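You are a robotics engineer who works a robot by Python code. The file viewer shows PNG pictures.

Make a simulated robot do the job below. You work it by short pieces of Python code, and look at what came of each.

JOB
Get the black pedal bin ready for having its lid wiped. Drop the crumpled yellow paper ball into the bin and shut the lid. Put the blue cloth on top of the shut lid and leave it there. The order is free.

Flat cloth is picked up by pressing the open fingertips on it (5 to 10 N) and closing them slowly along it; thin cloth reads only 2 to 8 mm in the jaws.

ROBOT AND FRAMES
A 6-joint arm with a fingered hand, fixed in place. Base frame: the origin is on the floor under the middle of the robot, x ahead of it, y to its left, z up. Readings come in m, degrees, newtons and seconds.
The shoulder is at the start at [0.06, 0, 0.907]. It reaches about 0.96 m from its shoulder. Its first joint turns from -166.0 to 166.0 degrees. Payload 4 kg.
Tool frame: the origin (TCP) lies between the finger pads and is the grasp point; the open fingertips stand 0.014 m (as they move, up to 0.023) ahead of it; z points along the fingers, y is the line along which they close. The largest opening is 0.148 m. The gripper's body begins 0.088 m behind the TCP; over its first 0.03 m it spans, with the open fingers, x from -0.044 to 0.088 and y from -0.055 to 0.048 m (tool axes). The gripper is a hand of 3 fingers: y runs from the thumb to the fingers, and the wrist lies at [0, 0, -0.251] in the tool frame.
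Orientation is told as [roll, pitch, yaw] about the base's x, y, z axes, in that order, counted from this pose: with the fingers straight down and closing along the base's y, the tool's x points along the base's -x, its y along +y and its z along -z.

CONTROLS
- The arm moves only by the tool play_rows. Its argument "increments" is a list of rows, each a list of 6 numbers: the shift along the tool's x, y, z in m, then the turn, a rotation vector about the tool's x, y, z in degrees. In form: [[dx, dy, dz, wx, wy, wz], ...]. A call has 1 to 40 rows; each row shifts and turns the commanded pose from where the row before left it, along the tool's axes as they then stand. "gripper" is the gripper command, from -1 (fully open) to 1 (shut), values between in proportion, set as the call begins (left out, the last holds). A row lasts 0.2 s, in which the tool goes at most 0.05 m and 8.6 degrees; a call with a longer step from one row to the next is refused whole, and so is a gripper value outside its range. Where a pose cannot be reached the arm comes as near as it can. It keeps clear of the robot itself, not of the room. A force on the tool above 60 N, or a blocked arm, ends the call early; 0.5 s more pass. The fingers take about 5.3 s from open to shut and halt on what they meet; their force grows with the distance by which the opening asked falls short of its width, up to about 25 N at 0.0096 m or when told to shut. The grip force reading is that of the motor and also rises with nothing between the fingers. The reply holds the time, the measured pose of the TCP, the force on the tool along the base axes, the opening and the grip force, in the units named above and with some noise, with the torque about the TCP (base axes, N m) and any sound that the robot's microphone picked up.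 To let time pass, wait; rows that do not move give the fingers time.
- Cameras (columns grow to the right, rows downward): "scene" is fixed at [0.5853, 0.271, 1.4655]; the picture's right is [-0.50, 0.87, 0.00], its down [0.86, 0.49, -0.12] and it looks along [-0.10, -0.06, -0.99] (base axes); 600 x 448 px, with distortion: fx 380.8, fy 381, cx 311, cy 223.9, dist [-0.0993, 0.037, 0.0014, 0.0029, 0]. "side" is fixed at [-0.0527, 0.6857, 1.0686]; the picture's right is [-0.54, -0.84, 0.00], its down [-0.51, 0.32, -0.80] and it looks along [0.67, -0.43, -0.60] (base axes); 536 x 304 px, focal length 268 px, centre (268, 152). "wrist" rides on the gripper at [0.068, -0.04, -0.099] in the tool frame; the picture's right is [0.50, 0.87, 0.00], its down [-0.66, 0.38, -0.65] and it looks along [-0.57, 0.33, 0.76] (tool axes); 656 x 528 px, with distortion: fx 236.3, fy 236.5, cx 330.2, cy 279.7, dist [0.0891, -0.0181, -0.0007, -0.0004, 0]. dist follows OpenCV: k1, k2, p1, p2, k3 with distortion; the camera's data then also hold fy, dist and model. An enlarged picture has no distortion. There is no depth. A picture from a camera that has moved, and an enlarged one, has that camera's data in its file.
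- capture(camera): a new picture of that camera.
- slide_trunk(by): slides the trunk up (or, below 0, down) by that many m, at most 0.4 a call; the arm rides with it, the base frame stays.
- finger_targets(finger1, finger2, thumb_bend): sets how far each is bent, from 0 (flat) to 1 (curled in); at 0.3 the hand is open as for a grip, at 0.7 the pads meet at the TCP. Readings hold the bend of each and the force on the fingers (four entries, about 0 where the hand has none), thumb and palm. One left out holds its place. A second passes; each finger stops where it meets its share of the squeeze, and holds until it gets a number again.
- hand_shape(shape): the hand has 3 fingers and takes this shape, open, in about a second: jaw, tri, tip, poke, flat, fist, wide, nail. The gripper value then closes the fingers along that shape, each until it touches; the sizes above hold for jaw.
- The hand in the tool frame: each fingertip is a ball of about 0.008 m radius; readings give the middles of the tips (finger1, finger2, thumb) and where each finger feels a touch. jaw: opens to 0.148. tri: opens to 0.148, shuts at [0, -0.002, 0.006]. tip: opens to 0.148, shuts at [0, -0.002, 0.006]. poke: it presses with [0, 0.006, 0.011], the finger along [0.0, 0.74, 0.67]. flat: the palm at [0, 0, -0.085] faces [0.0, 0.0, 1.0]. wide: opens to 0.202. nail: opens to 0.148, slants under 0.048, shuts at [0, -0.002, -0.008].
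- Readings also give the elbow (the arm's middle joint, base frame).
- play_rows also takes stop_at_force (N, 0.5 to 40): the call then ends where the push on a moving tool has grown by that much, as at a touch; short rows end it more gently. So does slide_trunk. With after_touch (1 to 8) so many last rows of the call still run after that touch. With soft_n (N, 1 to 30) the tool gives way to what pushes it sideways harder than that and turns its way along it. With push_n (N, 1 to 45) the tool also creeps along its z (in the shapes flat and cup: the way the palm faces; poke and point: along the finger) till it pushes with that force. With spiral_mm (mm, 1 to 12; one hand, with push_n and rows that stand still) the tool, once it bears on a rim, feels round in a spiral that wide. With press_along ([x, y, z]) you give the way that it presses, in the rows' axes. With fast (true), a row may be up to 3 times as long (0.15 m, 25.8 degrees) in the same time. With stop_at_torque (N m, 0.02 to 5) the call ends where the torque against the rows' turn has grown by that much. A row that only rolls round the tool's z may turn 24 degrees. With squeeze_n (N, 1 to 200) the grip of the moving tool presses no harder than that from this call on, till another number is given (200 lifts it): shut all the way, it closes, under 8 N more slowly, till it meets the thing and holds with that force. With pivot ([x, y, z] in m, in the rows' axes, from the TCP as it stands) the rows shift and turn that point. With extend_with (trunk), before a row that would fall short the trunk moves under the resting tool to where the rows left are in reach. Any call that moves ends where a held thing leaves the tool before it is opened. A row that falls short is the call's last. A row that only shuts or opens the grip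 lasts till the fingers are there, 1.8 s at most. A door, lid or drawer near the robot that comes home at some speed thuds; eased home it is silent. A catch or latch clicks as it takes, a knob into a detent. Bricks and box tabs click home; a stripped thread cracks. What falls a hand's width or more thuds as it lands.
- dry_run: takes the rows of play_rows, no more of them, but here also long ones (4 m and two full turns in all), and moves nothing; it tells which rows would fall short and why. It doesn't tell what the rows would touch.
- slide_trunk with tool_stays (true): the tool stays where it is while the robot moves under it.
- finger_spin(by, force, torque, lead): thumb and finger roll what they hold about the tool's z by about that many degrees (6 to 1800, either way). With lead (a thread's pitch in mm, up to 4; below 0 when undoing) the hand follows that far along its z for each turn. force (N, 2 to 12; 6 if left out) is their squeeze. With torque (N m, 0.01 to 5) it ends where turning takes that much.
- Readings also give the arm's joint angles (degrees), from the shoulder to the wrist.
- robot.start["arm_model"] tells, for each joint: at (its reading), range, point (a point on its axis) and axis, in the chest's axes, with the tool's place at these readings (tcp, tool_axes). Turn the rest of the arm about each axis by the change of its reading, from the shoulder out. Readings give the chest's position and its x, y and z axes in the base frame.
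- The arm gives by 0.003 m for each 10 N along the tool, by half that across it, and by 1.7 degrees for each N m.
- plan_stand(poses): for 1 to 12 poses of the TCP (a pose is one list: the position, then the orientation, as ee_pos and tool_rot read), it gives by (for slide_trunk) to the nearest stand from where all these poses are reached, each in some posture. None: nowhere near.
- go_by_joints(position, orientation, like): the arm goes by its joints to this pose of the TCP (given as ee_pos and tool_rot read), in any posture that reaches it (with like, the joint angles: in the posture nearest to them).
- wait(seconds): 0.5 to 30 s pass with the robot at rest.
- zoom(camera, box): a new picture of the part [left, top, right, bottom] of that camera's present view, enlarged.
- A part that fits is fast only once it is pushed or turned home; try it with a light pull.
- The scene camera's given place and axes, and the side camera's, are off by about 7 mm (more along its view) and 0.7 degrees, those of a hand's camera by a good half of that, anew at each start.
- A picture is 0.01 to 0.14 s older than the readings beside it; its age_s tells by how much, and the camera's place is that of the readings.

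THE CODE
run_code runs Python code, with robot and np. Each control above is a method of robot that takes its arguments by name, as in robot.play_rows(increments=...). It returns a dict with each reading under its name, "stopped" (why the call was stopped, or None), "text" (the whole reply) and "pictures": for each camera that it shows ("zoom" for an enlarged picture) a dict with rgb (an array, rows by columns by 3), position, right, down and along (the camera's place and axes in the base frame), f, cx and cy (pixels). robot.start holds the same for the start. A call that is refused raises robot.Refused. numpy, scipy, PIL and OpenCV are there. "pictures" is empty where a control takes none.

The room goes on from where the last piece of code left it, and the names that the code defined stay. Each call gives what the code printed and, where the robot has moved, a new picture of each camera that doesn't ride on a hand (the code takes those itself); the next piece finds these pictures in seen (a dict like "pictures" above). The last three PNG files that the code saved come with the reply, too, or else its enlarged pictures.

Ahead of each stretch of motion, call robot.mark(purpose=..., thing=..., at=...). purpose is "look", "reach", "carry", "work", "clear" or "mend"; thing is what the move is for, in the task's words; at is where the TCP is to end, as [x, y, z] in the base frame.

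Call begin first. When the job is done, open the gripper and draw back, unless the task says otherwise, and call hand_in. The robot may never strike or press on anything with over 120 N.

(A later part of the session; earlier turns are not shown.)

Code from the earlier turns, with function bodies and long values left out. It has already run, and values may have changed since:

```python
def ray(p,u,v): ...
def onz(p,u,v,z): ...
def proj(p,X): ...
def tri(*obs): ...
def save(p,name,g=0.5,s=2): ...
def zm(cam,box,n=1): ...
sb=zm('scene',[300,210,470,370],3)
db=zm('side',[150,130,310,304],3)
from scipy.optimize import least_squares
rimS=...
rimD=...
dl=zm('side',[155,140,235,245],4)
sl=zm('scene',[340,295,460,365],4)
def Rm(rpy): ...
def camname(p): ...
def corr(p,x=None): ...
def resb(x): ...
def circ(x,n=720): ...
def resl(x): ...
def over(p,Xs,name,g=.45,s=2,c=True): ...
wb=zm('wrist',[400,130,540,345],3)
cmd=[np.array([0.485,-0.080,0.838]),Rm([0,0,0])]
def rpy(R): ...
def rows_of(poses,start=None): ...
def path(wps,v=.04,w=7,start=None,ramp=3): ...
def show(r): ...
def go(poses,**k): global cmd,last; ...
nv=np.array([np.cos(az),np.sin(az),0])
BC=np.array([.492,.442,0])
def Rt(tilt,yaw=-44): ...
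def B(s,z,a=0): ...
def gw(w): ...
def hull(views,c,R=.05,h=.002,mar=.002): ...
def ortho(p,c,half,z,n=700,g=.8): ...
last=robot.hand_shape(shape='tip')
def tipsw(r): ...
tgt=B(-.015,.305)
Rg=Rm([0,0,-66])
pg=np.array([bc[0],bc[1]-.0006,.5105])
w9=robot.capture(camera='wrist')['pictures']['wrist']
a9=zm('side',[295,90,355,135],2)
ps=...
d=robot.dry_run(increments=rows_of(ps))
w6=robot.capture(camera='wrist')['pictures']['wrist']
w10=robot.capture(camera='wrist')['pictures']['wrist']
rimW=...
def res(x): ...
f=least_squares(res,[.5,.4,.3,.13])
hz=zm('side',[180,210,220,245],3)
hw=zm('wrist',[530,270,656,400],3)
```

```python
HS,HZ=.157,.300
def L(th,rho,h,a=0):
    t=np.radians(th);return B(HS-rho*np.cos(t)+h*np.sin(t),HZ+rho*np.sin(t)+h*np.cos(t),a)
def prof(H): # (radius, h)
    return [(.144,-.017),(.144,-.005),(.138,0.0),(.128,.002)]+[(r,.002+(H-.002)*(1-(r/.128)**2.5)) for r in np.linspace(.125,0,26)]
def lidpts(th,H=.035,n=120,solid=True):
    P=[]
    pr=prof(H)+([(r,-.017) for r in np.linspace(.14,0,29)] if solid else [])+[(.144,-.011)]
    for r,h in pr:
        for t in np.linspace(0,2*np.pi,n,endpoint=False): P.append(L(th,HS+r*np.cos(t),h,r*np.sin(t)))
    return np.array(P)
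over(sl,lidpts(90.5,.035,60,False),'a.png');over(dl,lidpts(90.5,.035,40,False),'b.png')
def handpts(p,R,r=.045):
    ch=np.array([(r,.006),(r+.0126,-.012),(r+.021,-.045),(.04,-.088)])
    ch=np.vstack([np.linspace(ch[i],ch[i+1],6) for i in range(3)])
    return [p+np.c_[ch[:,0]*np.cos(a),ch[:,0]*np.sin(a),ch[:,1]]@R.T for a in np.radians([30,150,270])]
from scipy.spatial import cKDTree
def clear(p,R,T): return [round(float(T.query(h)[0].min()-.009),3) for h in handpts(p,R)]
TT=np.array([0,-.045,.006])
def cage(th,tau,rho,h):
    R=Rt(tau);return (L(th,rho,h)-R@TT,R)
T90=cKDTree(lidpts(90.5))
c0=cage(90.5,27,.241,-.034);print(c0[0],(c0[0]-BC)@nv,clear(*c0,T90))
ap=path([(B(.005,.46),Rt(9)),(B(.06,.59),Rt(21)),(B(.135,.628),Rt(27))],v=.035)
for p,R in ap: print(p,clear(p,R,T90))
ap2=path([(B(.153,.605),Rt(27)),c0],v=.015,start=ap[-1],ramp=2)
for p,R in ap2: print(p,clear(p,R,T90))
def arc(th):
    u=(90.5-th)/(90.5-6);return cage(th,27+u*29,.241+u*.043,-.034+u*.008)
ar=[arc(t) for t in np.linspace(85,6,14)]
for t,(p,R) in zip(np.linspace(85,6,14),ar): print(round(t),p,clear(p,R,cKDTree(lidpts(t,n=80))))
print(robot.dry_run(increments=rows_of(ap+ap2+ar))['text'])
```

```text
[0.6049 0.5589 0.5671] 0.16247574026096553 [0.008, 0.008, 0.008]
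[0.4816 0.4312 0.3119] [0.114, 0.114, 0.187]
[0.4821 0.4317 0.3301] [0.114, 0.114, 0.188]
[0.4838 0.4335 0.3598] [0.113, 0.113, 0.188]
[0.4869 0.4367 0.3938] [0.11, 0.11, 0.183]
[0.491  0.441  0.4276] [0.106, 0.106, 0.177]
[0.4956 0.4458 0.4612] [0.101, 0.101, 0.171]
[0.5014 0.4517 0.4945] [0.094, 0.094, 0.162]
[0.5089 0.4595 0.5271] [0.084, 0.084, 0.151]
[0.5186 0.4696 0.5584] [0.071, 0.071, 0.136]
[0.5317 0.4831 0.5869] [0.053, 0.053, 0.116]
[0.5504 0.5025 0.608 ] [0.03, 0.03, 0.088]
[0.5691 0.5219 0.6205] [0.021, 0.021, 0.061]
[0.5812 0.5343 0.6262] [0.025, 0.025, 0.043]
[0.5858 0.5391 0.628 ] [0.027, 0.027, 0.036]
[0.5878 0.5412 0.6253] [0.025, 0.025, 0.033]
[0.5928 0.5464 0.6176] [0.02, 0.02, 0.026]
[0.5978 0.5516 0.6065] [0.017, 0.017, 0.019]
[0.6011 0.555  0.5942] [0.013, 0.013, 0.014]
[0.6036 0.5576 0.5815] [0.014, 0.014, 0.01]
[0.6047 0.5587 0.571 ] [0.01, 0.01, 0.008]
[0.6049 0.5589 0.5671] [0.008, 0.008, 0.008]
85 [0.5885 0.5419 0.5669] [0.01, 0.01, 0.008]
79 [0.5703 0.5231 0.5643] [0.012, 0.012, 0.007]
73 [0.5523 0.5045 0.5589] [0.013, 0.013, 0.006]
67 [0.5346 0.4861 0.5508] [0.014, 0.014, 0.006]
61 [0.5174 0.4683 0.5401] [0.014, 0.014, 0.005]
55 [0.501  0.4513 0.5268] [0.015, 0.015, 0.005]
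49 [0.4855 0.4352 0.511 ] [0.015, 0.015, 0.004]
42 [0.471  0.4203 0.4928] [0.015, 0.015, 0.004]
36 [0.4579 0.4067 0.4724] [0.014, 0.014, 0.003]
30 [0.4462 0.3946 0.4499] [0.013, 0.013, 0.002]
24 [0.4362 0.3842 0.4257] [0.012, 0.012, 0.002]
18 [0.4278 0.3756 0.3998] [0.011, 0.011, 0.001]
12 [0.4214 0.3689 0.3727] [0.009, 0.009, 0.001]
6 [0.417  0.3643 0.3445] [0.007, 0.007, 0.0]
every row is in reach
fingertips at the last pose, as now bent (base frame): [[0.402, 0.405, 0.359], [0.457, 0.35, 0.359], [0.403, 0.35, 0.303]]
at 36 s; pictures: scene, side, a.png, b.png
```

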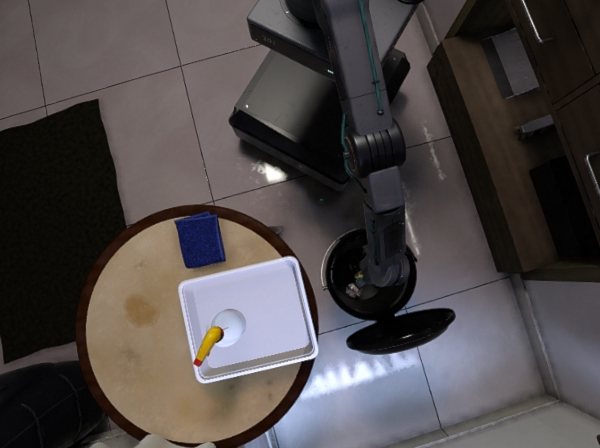

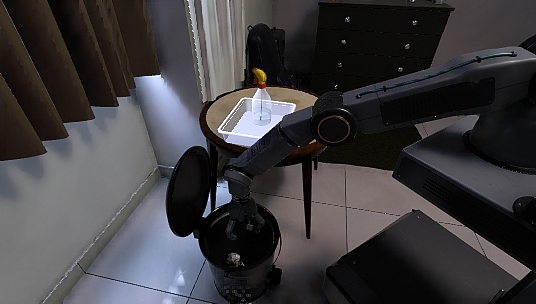

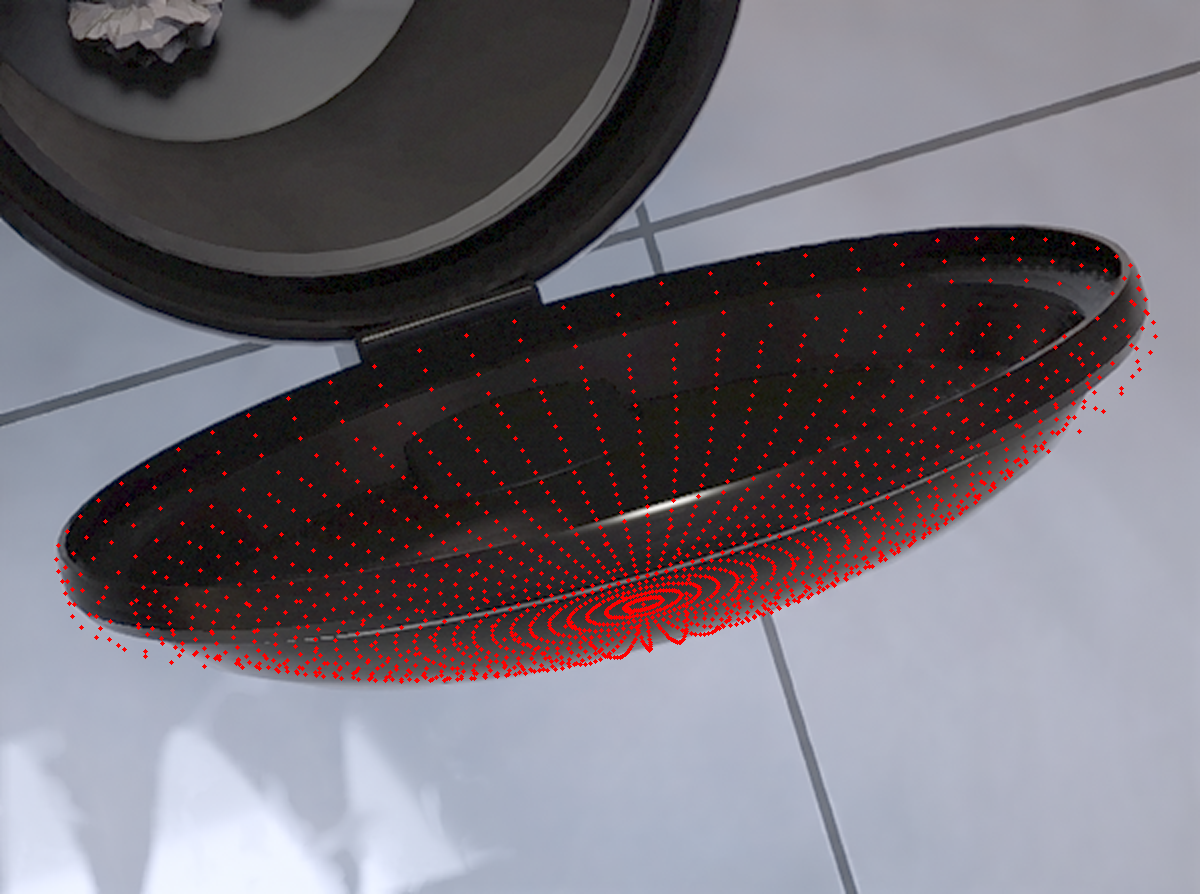

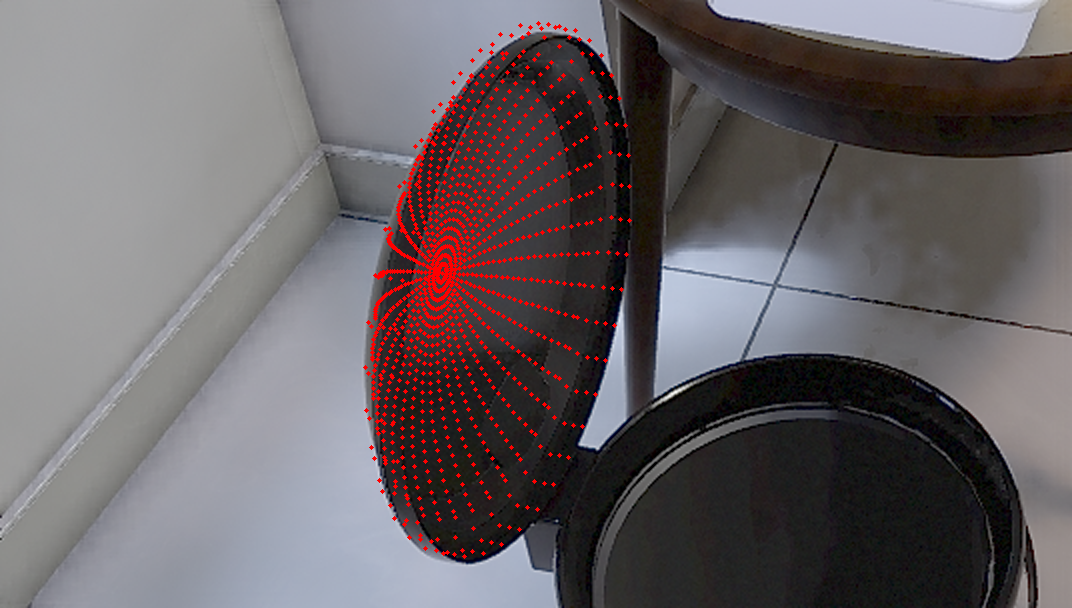

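```python
robot.mark(purpose='reach',thing='lid of the black pedal bin',at=list(map(float,c0[0])))
go(ap)
w11=robot.capture(camera='wrist')['pictures']['wrist']
def rimpts(th,hs=(-.017,),r=.144): return np.array([L(th,HS+r*np.cos(t),h,r*np.sin(t)) for t in np.linspace(0,2*np.pi,120) for h in hs])
over(w11,rimpts(90.5),'a.png',.55)
d11=zm('side',[150,100,250,245],2);over(d11,np.vstack([rimpts(90.5),tipsw(last)]),'b.png',.45,3)
```

```text
time_s: 39.2
ee_pos: [0.5872, 0.5402, 0.6271]
tool_rot: [26.8, -0.2, -44.2]
ft_force: [0.1, -0.7, -0.9]
ft_torque: [0.02, 0.03, -0.01]
gripper_width: 0.0747
gripper_force: 0.0
shape: tip
bend: [0.5, 0.5, 0.5]
finger forces: [0.0, 0.0, 0.1, 0.0, 0.0, 0.0]
fingertips: [[0.0383, 0.0233, 0.0061], [-0.0397, 0.0216, 0.0056], [-0.0005, -0.0447, 0.0063]]
joint angles: [-45.7, 67.2, 0.0, 62.6, -7.0, 27.0, -6.8]
elbow: [0.3228, 0.2708, 1.0239]
joints allow a turn about the tool's z of: [180.0, -160.0]
trunk travel left (down, up): [-0.338, 0.252]
chest position: [-0.0, 0.0016, 0.9069]
chest axes: [[1.0, 0.0, -0.0006], [0.0, 1.0, -0.0015], [0.0006, 0.0015, 1.0]]
cmd [0.5858 0.5391 0.628 ] [ 27.   0. -44.]
at 39 s; pictures: scene, side, a.png, b.png
```

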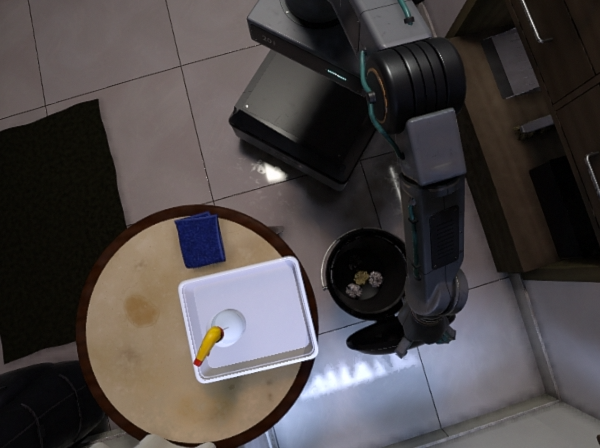

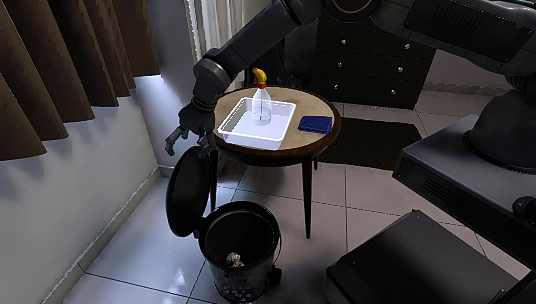

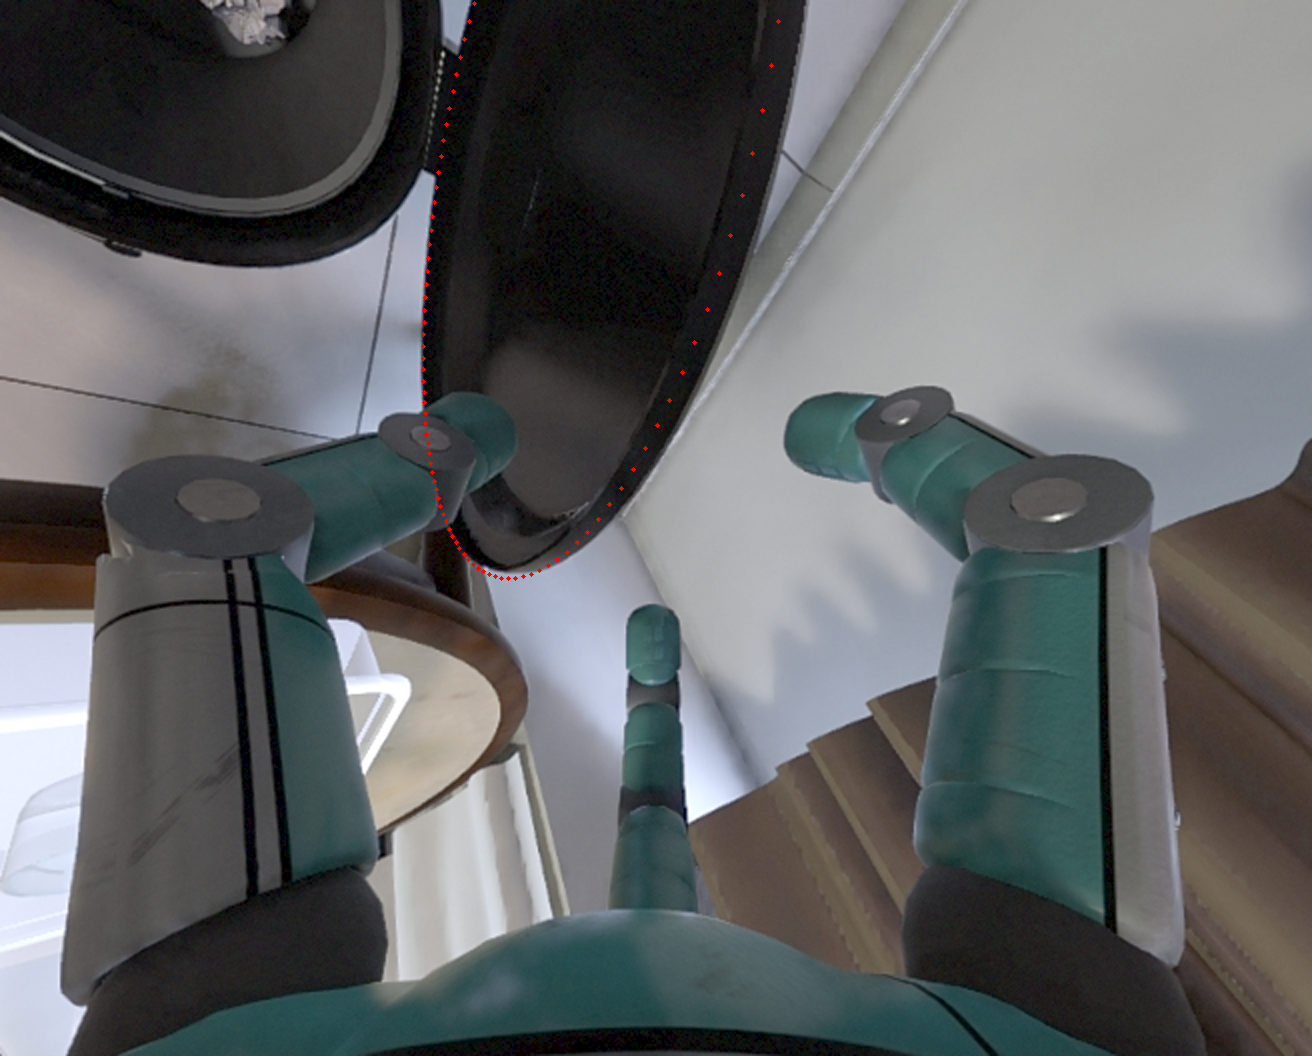

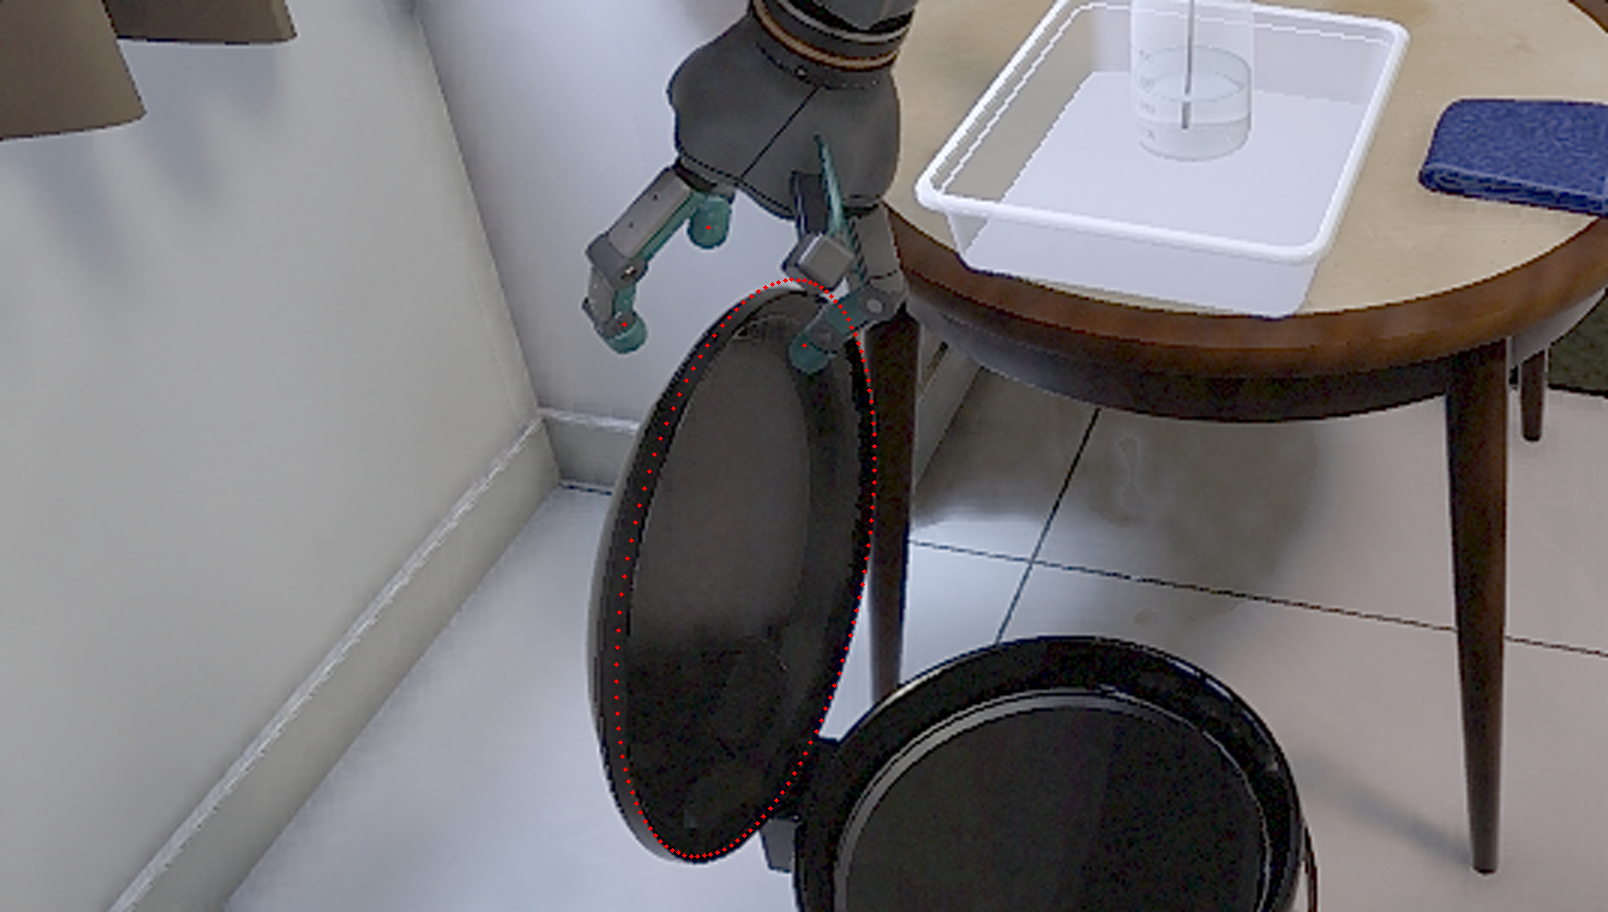

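```python
robot.mark(purpose='reach',thing='lid of the black pedal bin',at=list(map(float,c0[0])))
go(ap2)
if not last['stopped'] and max(last['finger forces'])<1:
    robot.mark(purpose='work',thing='lid of the black pedal bin',at=list(map(float,arc(6)[0])))
    go([arc(t) for t in np.linspace(89.5,78,12)],stop_at_force=6)
w12=robot.capture(camera='wrist')['pictures']['wrist']
over(w12,rimpts(78),'a.png',.55,1)
d12=zm('side',[150,100,290,304],2);over(d12,np.vstack([rimpts(78),tipsw(last)]),'b.png',.45,3)
```

```text
time_s: 41.0
ee_pos: [0.6051, 0.5595, 0.5657]
tool_rot: [26.8, -0.2, -44.2]
ft_force: [0.1, 0.7, 0.7]
ft_torque: [0.01, -0.01, -0.04]
gripper_width: 0.0747
gripper_force: 0.1
shape: tip
bend: [0.5, 0.5, 0.5]
finger forces: [0.0, 0.1, 0.1, 0.1, 0.0, 0.0]
fingertips: [[0.0383, 0.0233, 0.0061], [-0.0397, 0.0216, 0.0056], [-0.0005, -0.0447, 0.0063]]
joint angles: [-45.8, 79.0, 0.0, 47.0, -8.1, 31.3, -8.0]
elbow: [0.3351, 0.2816, 0.9434]
joints allow a turn about the tool's z of: [180.0, -160.0]
trunk travel left (down, up): [-0.338, 0.252]
chest position: [0.0001, 0.0017, 0.9069]
chest axes: [[1.0, 0.0, -0.0006], [0.0, 1.0, -0.0015], [0.0006, 0.0015, 1.0]]
cmd [0.6049 0.5589 0.5671] [ 27.   0. -44.]
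time_s: 43.8
ee_pos: [0.5683, 0.5222, 0.5629]
tool_rot: [31.1, 0.0, -44.1]
ft_force: [-0.2, 0.4, -0.4]
ft_torque: [-0.04, 0.0, -0.02]
gripper_width: 0.0747
gripper_force: 0.0
shape: tip
bend: [0.5, 0.5, 0.5]
finger forces: [0.0, 0.0, 0.0, 0.1, 0.0, 0.0]
fingertips: [[0.0383, 0.0233, 0.0061], [-0.0397, 0.0216, 0.0056], [-0.0005, -0.0447, 0.0063]]
joint angles: [-45.8, 69.8, 0.0, 73.6, -1.0, 6.3, -2.2]
elbow: [0.3254, 0.2715, 1.007]
joints allow a turn about the tool's z of: [180.0, -180.0]
trunk travel left (down, up): [-0.338, 0.252]
chest position: [-0.0, 0.0016, 0.9069]
chest axes: [[1.0, 0.0, -0.0005], [0.0, 1.0, -0.0014], [0.0005, 0.0014, 1.0]]
cmd [0.5676 0.5203 0.5636] [ 31.2899   0.     -44.    ]
at 44 s; pictures: scene, side, a.png, b.png
```

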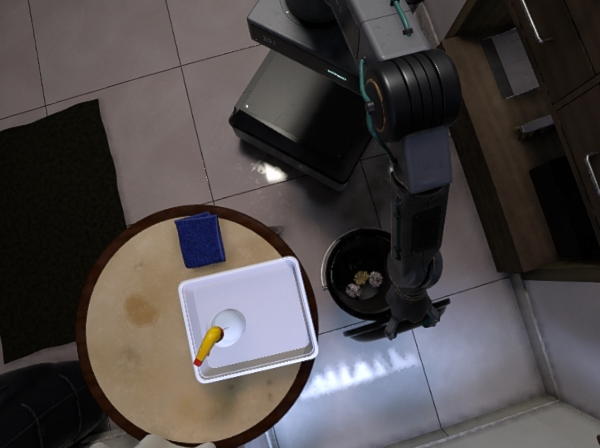

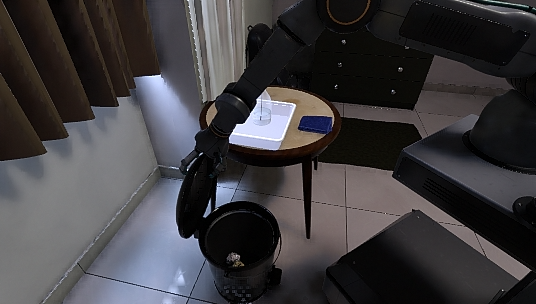

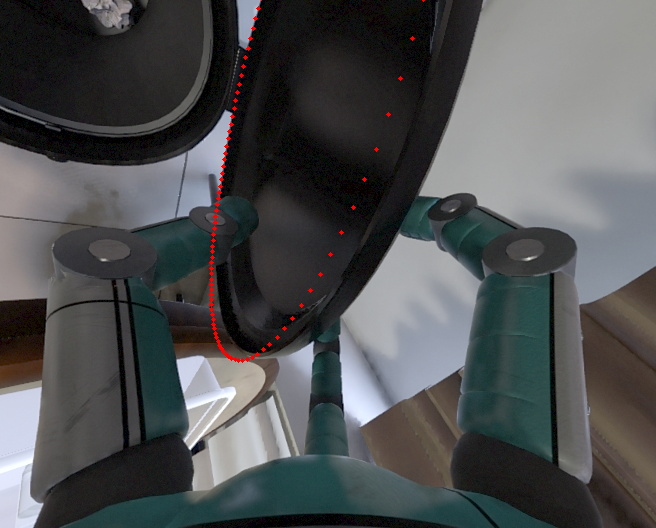

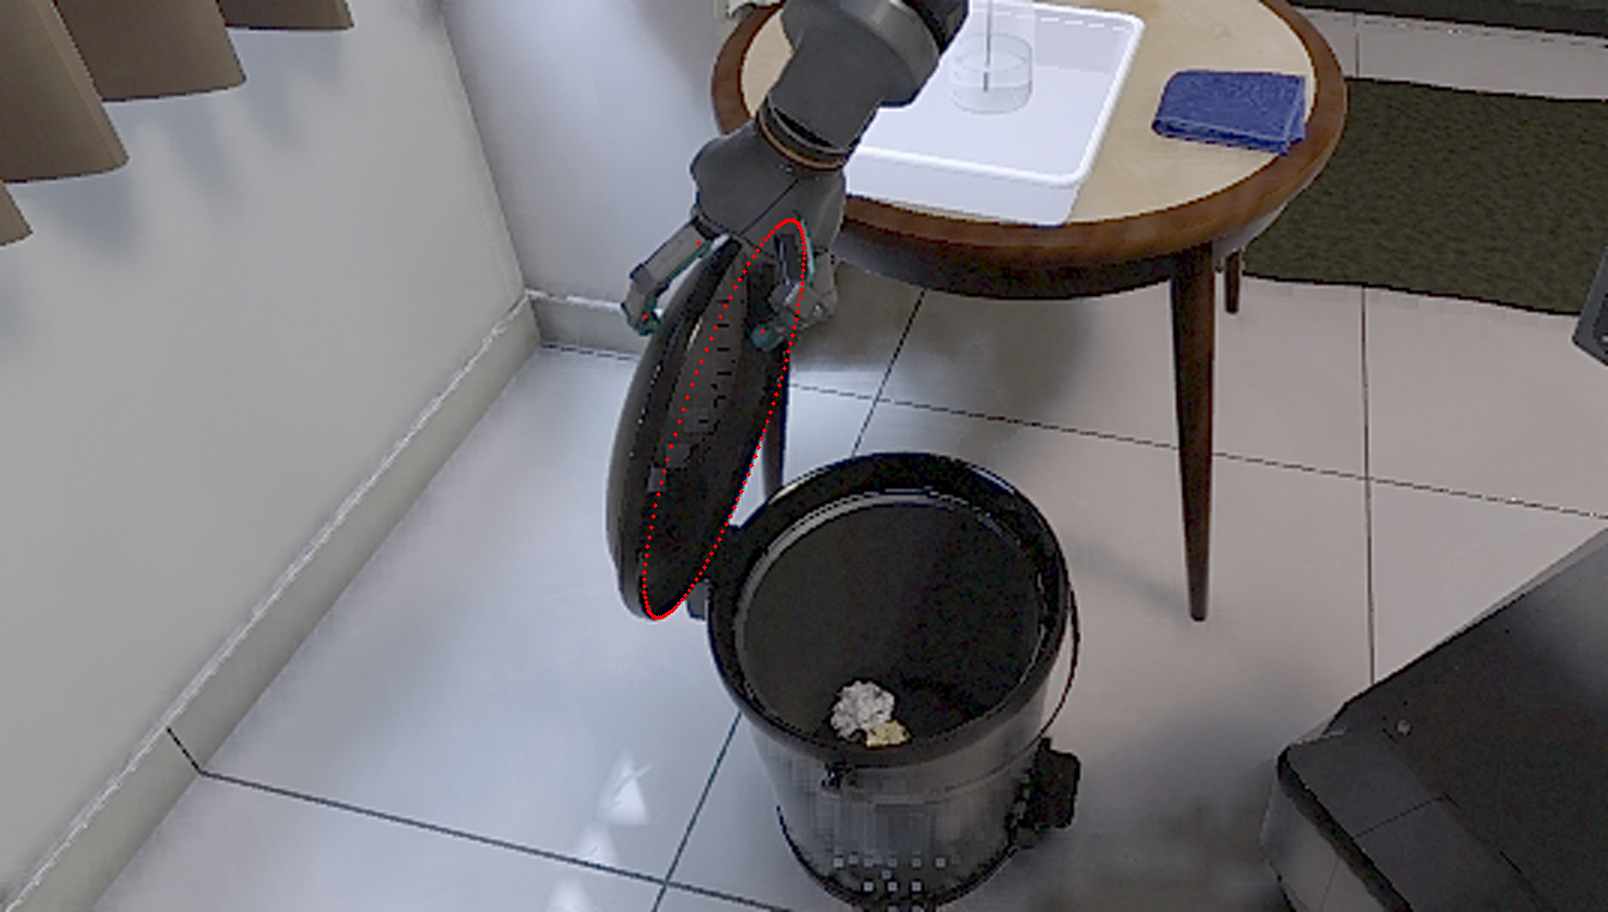

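```python
ths=[76.5,73.5,70,66,62,58,54,50,46,42,38,34,30,27,25]
ps=[arc(t) for t in ths]
d=robot.dry_run(increments=rows_of(ps));print(d['text'])
if d['text'].startswith('every'):
    robot.mark(purpose='work',thing='lid of the black pedal bin',at=list(map(float,arc(6)[0])))
    go(ps)
w12=robot.capture(camera='wrist')['pictures']['wrist']
over(w12,rimpts(25),'a.png',.55,2)
d12=zm('side',[180,140,320,304],2);over(d12,np.vstack([rimpts(25),tipsw(last)]),'b.png',.45,3)
```

```text
every row is in reach
fingertips at the last pose, as now bent (base frame): [[0.423, 0.427, 0.442], [0.479, 0.372, 0.441], [0.42, 0.368, 0.39]]
time_s: 47.2
ee_pos: [0.4372, 0.3872, 0.4293]
tool_rot: [49.6, -0.1, -44.2]
ft_force: [0.1, -0.7, -0.3]
ft_torque: [0.03, -0.01, 0.01]
gripper_width: 0.0746
gripper_force: 0.0
shape: tip
bend: [0.5, 0.5, 0.5]
finger forces: [0.0, 0.1, 0.0, 0.0, 0.4, 0.0]
fingertips: [[0.0383, 0.0233, 0.0061], [-0.0397, 0.0216, 0.0056], [-0.0005, -0.0447, 0.0063]]
touch: [-, -, [-0.0004, -0.0426, -0.018]]
joint angles: [-45.5, 85.1, 0.0, 110.0, 21.2, -76.4, 21.3]
elbow: [0.3359, 0.2825, 0.9042]
joints allow a turn about the tool's z of: [150.0, -190.0]
trunk travel left (down, up): [-0.338, 0.252]
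chest position: [-0.0001, 0.0015, 0.9069]
chest axes: [[1.0, 0.0, -0.0004], [0.0, 1.0, -0.0013], [0.0004, 0.0013, 1.0]]
cmd [0.4373 0.3854 0.4288] [ 49.4793   0.     -44.    ]
at 47 s; pictures: scene, side, a.png, b.png
```

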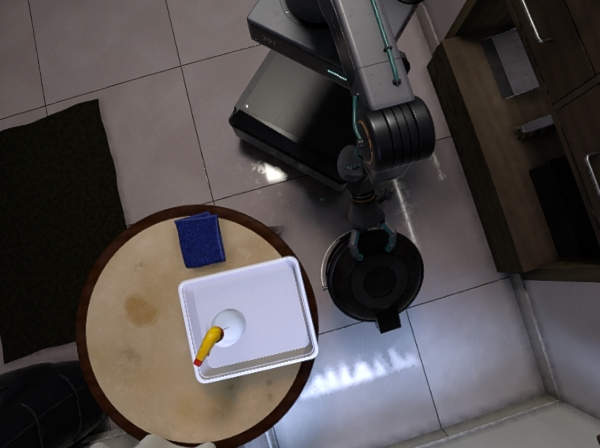

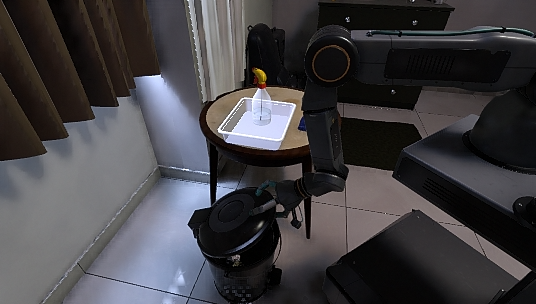

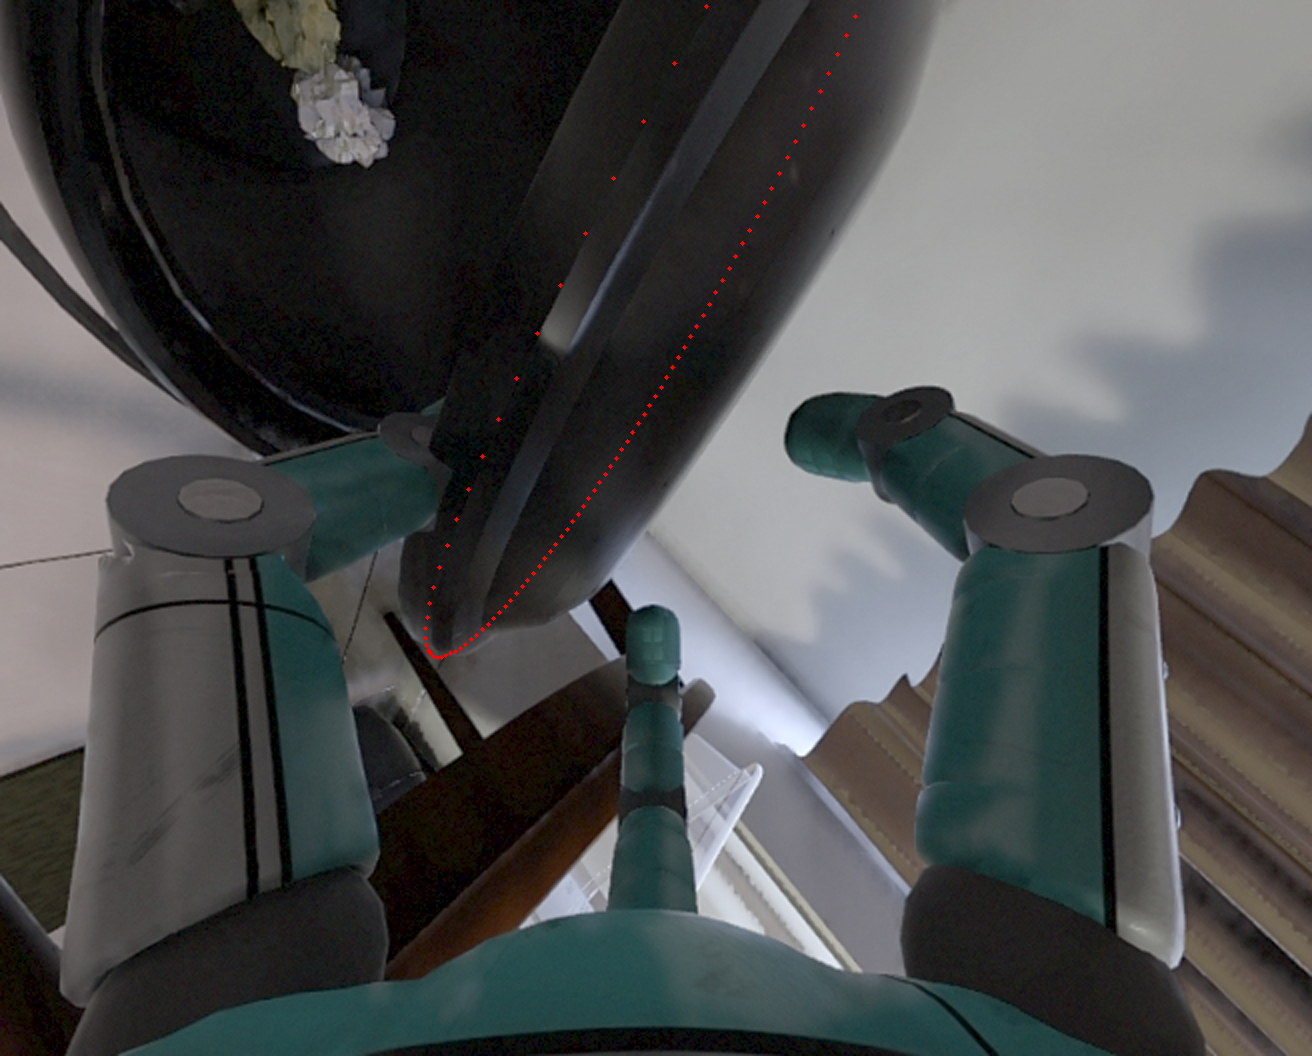

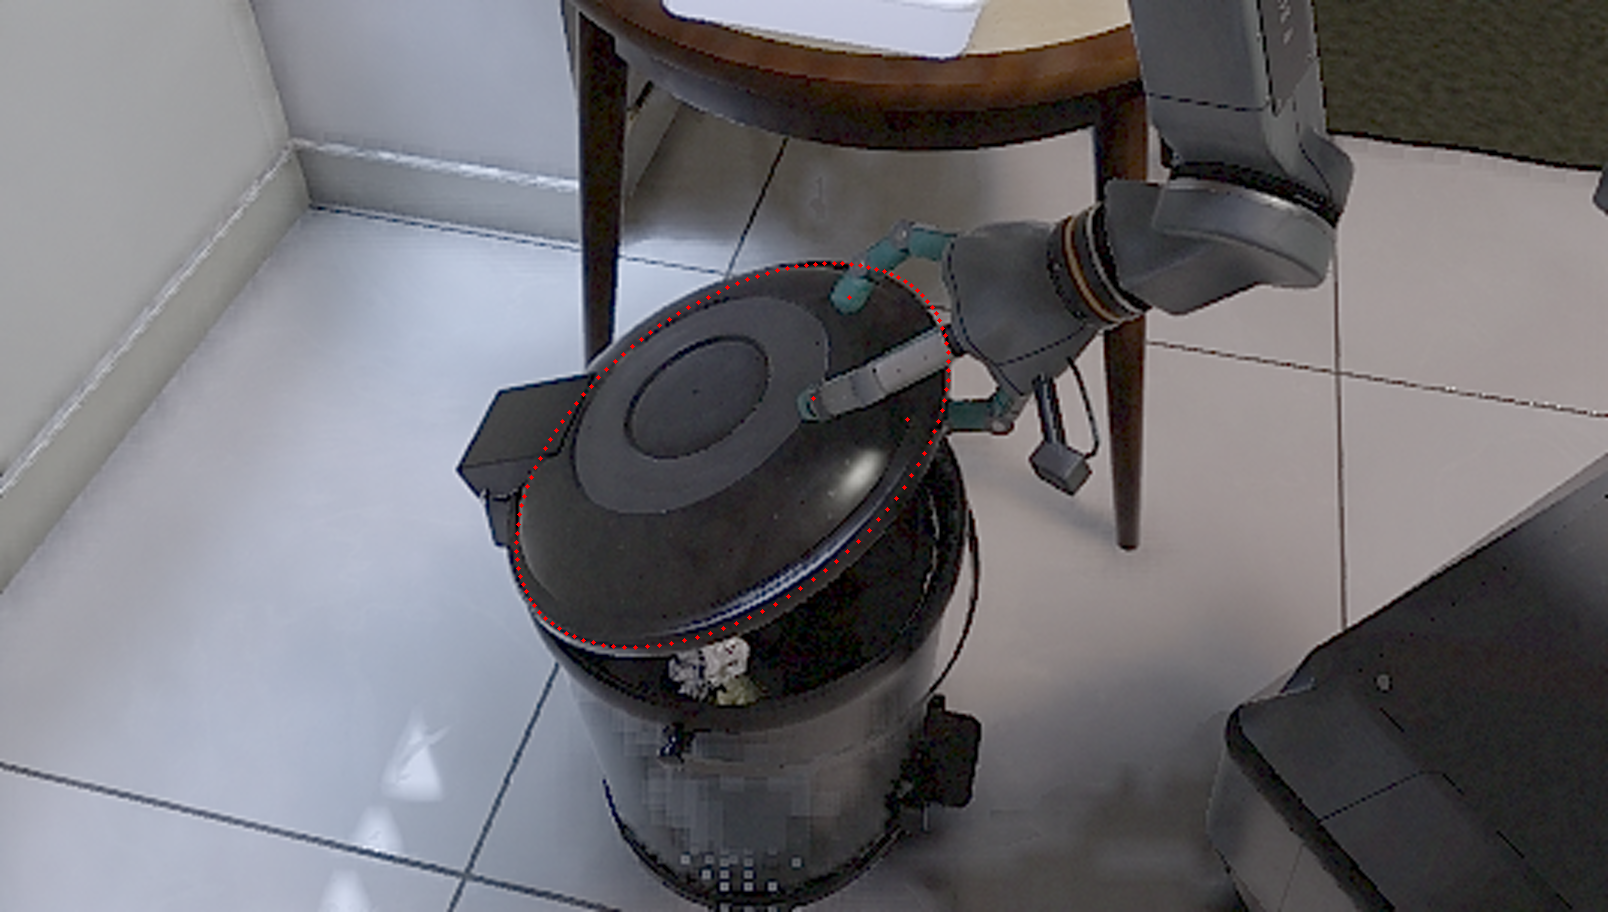

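```python
def thumb(s,z,tau): 
    R=Rt(tau);return (B(s,z)-R@TT,R)
ps=[arc(t) for t in (23.5,21,18,15,12,9.5,7.7,6.5)]+[thumb(s,z,56) for s,z in ((-.133,.304),(-.138,.302),(-.142,.300),(-.146,.298),(-.150,.296),(-.155,.294),(-.162,.293),(-.170,.293))]
d=robot.dry_run(increments=rows_of(ps));print(d['text'])
if d['text'].startswith('every'):
    robot.mark(purpose='work',thing='lid of the black pedal bin',at=list(map(float,ps[-1][0])))
    go(ps)
w13=robot.capture(camera='wrist')['pictures']['wrist']
save(w13,'a.png',.5,2)
d13=zm('side',[180,180,320,304],2);save(d13,'b.png',.45,3)
s13=zm('scene',[310,215,430,335],2);save(s13,'c.png',.45,2)
```

```text
every row is in reach
fingertips at the last pose, as now bent (base frame): [[0.373, 0.375, 0.348], [0.428, 0.32, 0.348], [0.374, 0.32, 0.292]]
time_s: 51.0
ee_pos: [0.3873, 0.335, 0.3328]
tool_rot: [55.8, -0.2, -44.2]
ft_force: [-0.7, 0.3, -1.1]
ft_torque: [0.0, -0.01, 0.0]
gripper_width: 0.0747
gripper_force: 0.0
shape: tip
bend: [0.5, 0.5, 0.5]
finger forces: [0.0, 0.0, 0.0, 0.0, 0.0, 0.1]
fingertips: [[0.0383, 0.0233, 0.0061], [-0.0397, 0.0216, 0.0056], [-0.0005, -0.0447, 0.0063]]
joint angles: [-45.5, 104.9, 0.0, 102.3, 30.5, -99.8, 30.4]
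elbow: [0.3205, 0.264, 0.7693]
joints allow a turn about the tool's z of: [140.0, -200.0]
trunk travel left (down, up): [-0.338, 0.252]
chest position: [-0.0003, 0.0013, 0.9069]
chest axes: [[1.0, 0.0, -0.0002], [0.0, 1.0, -0.0011], [0.0002, 0.0011, 1.0]]
heard: thud
cmd [0.3879 0.3342 0.3337] [ 56.   0. -44.]
at 51 s; pictures: scene, side, a.png, b.png, c.png
```

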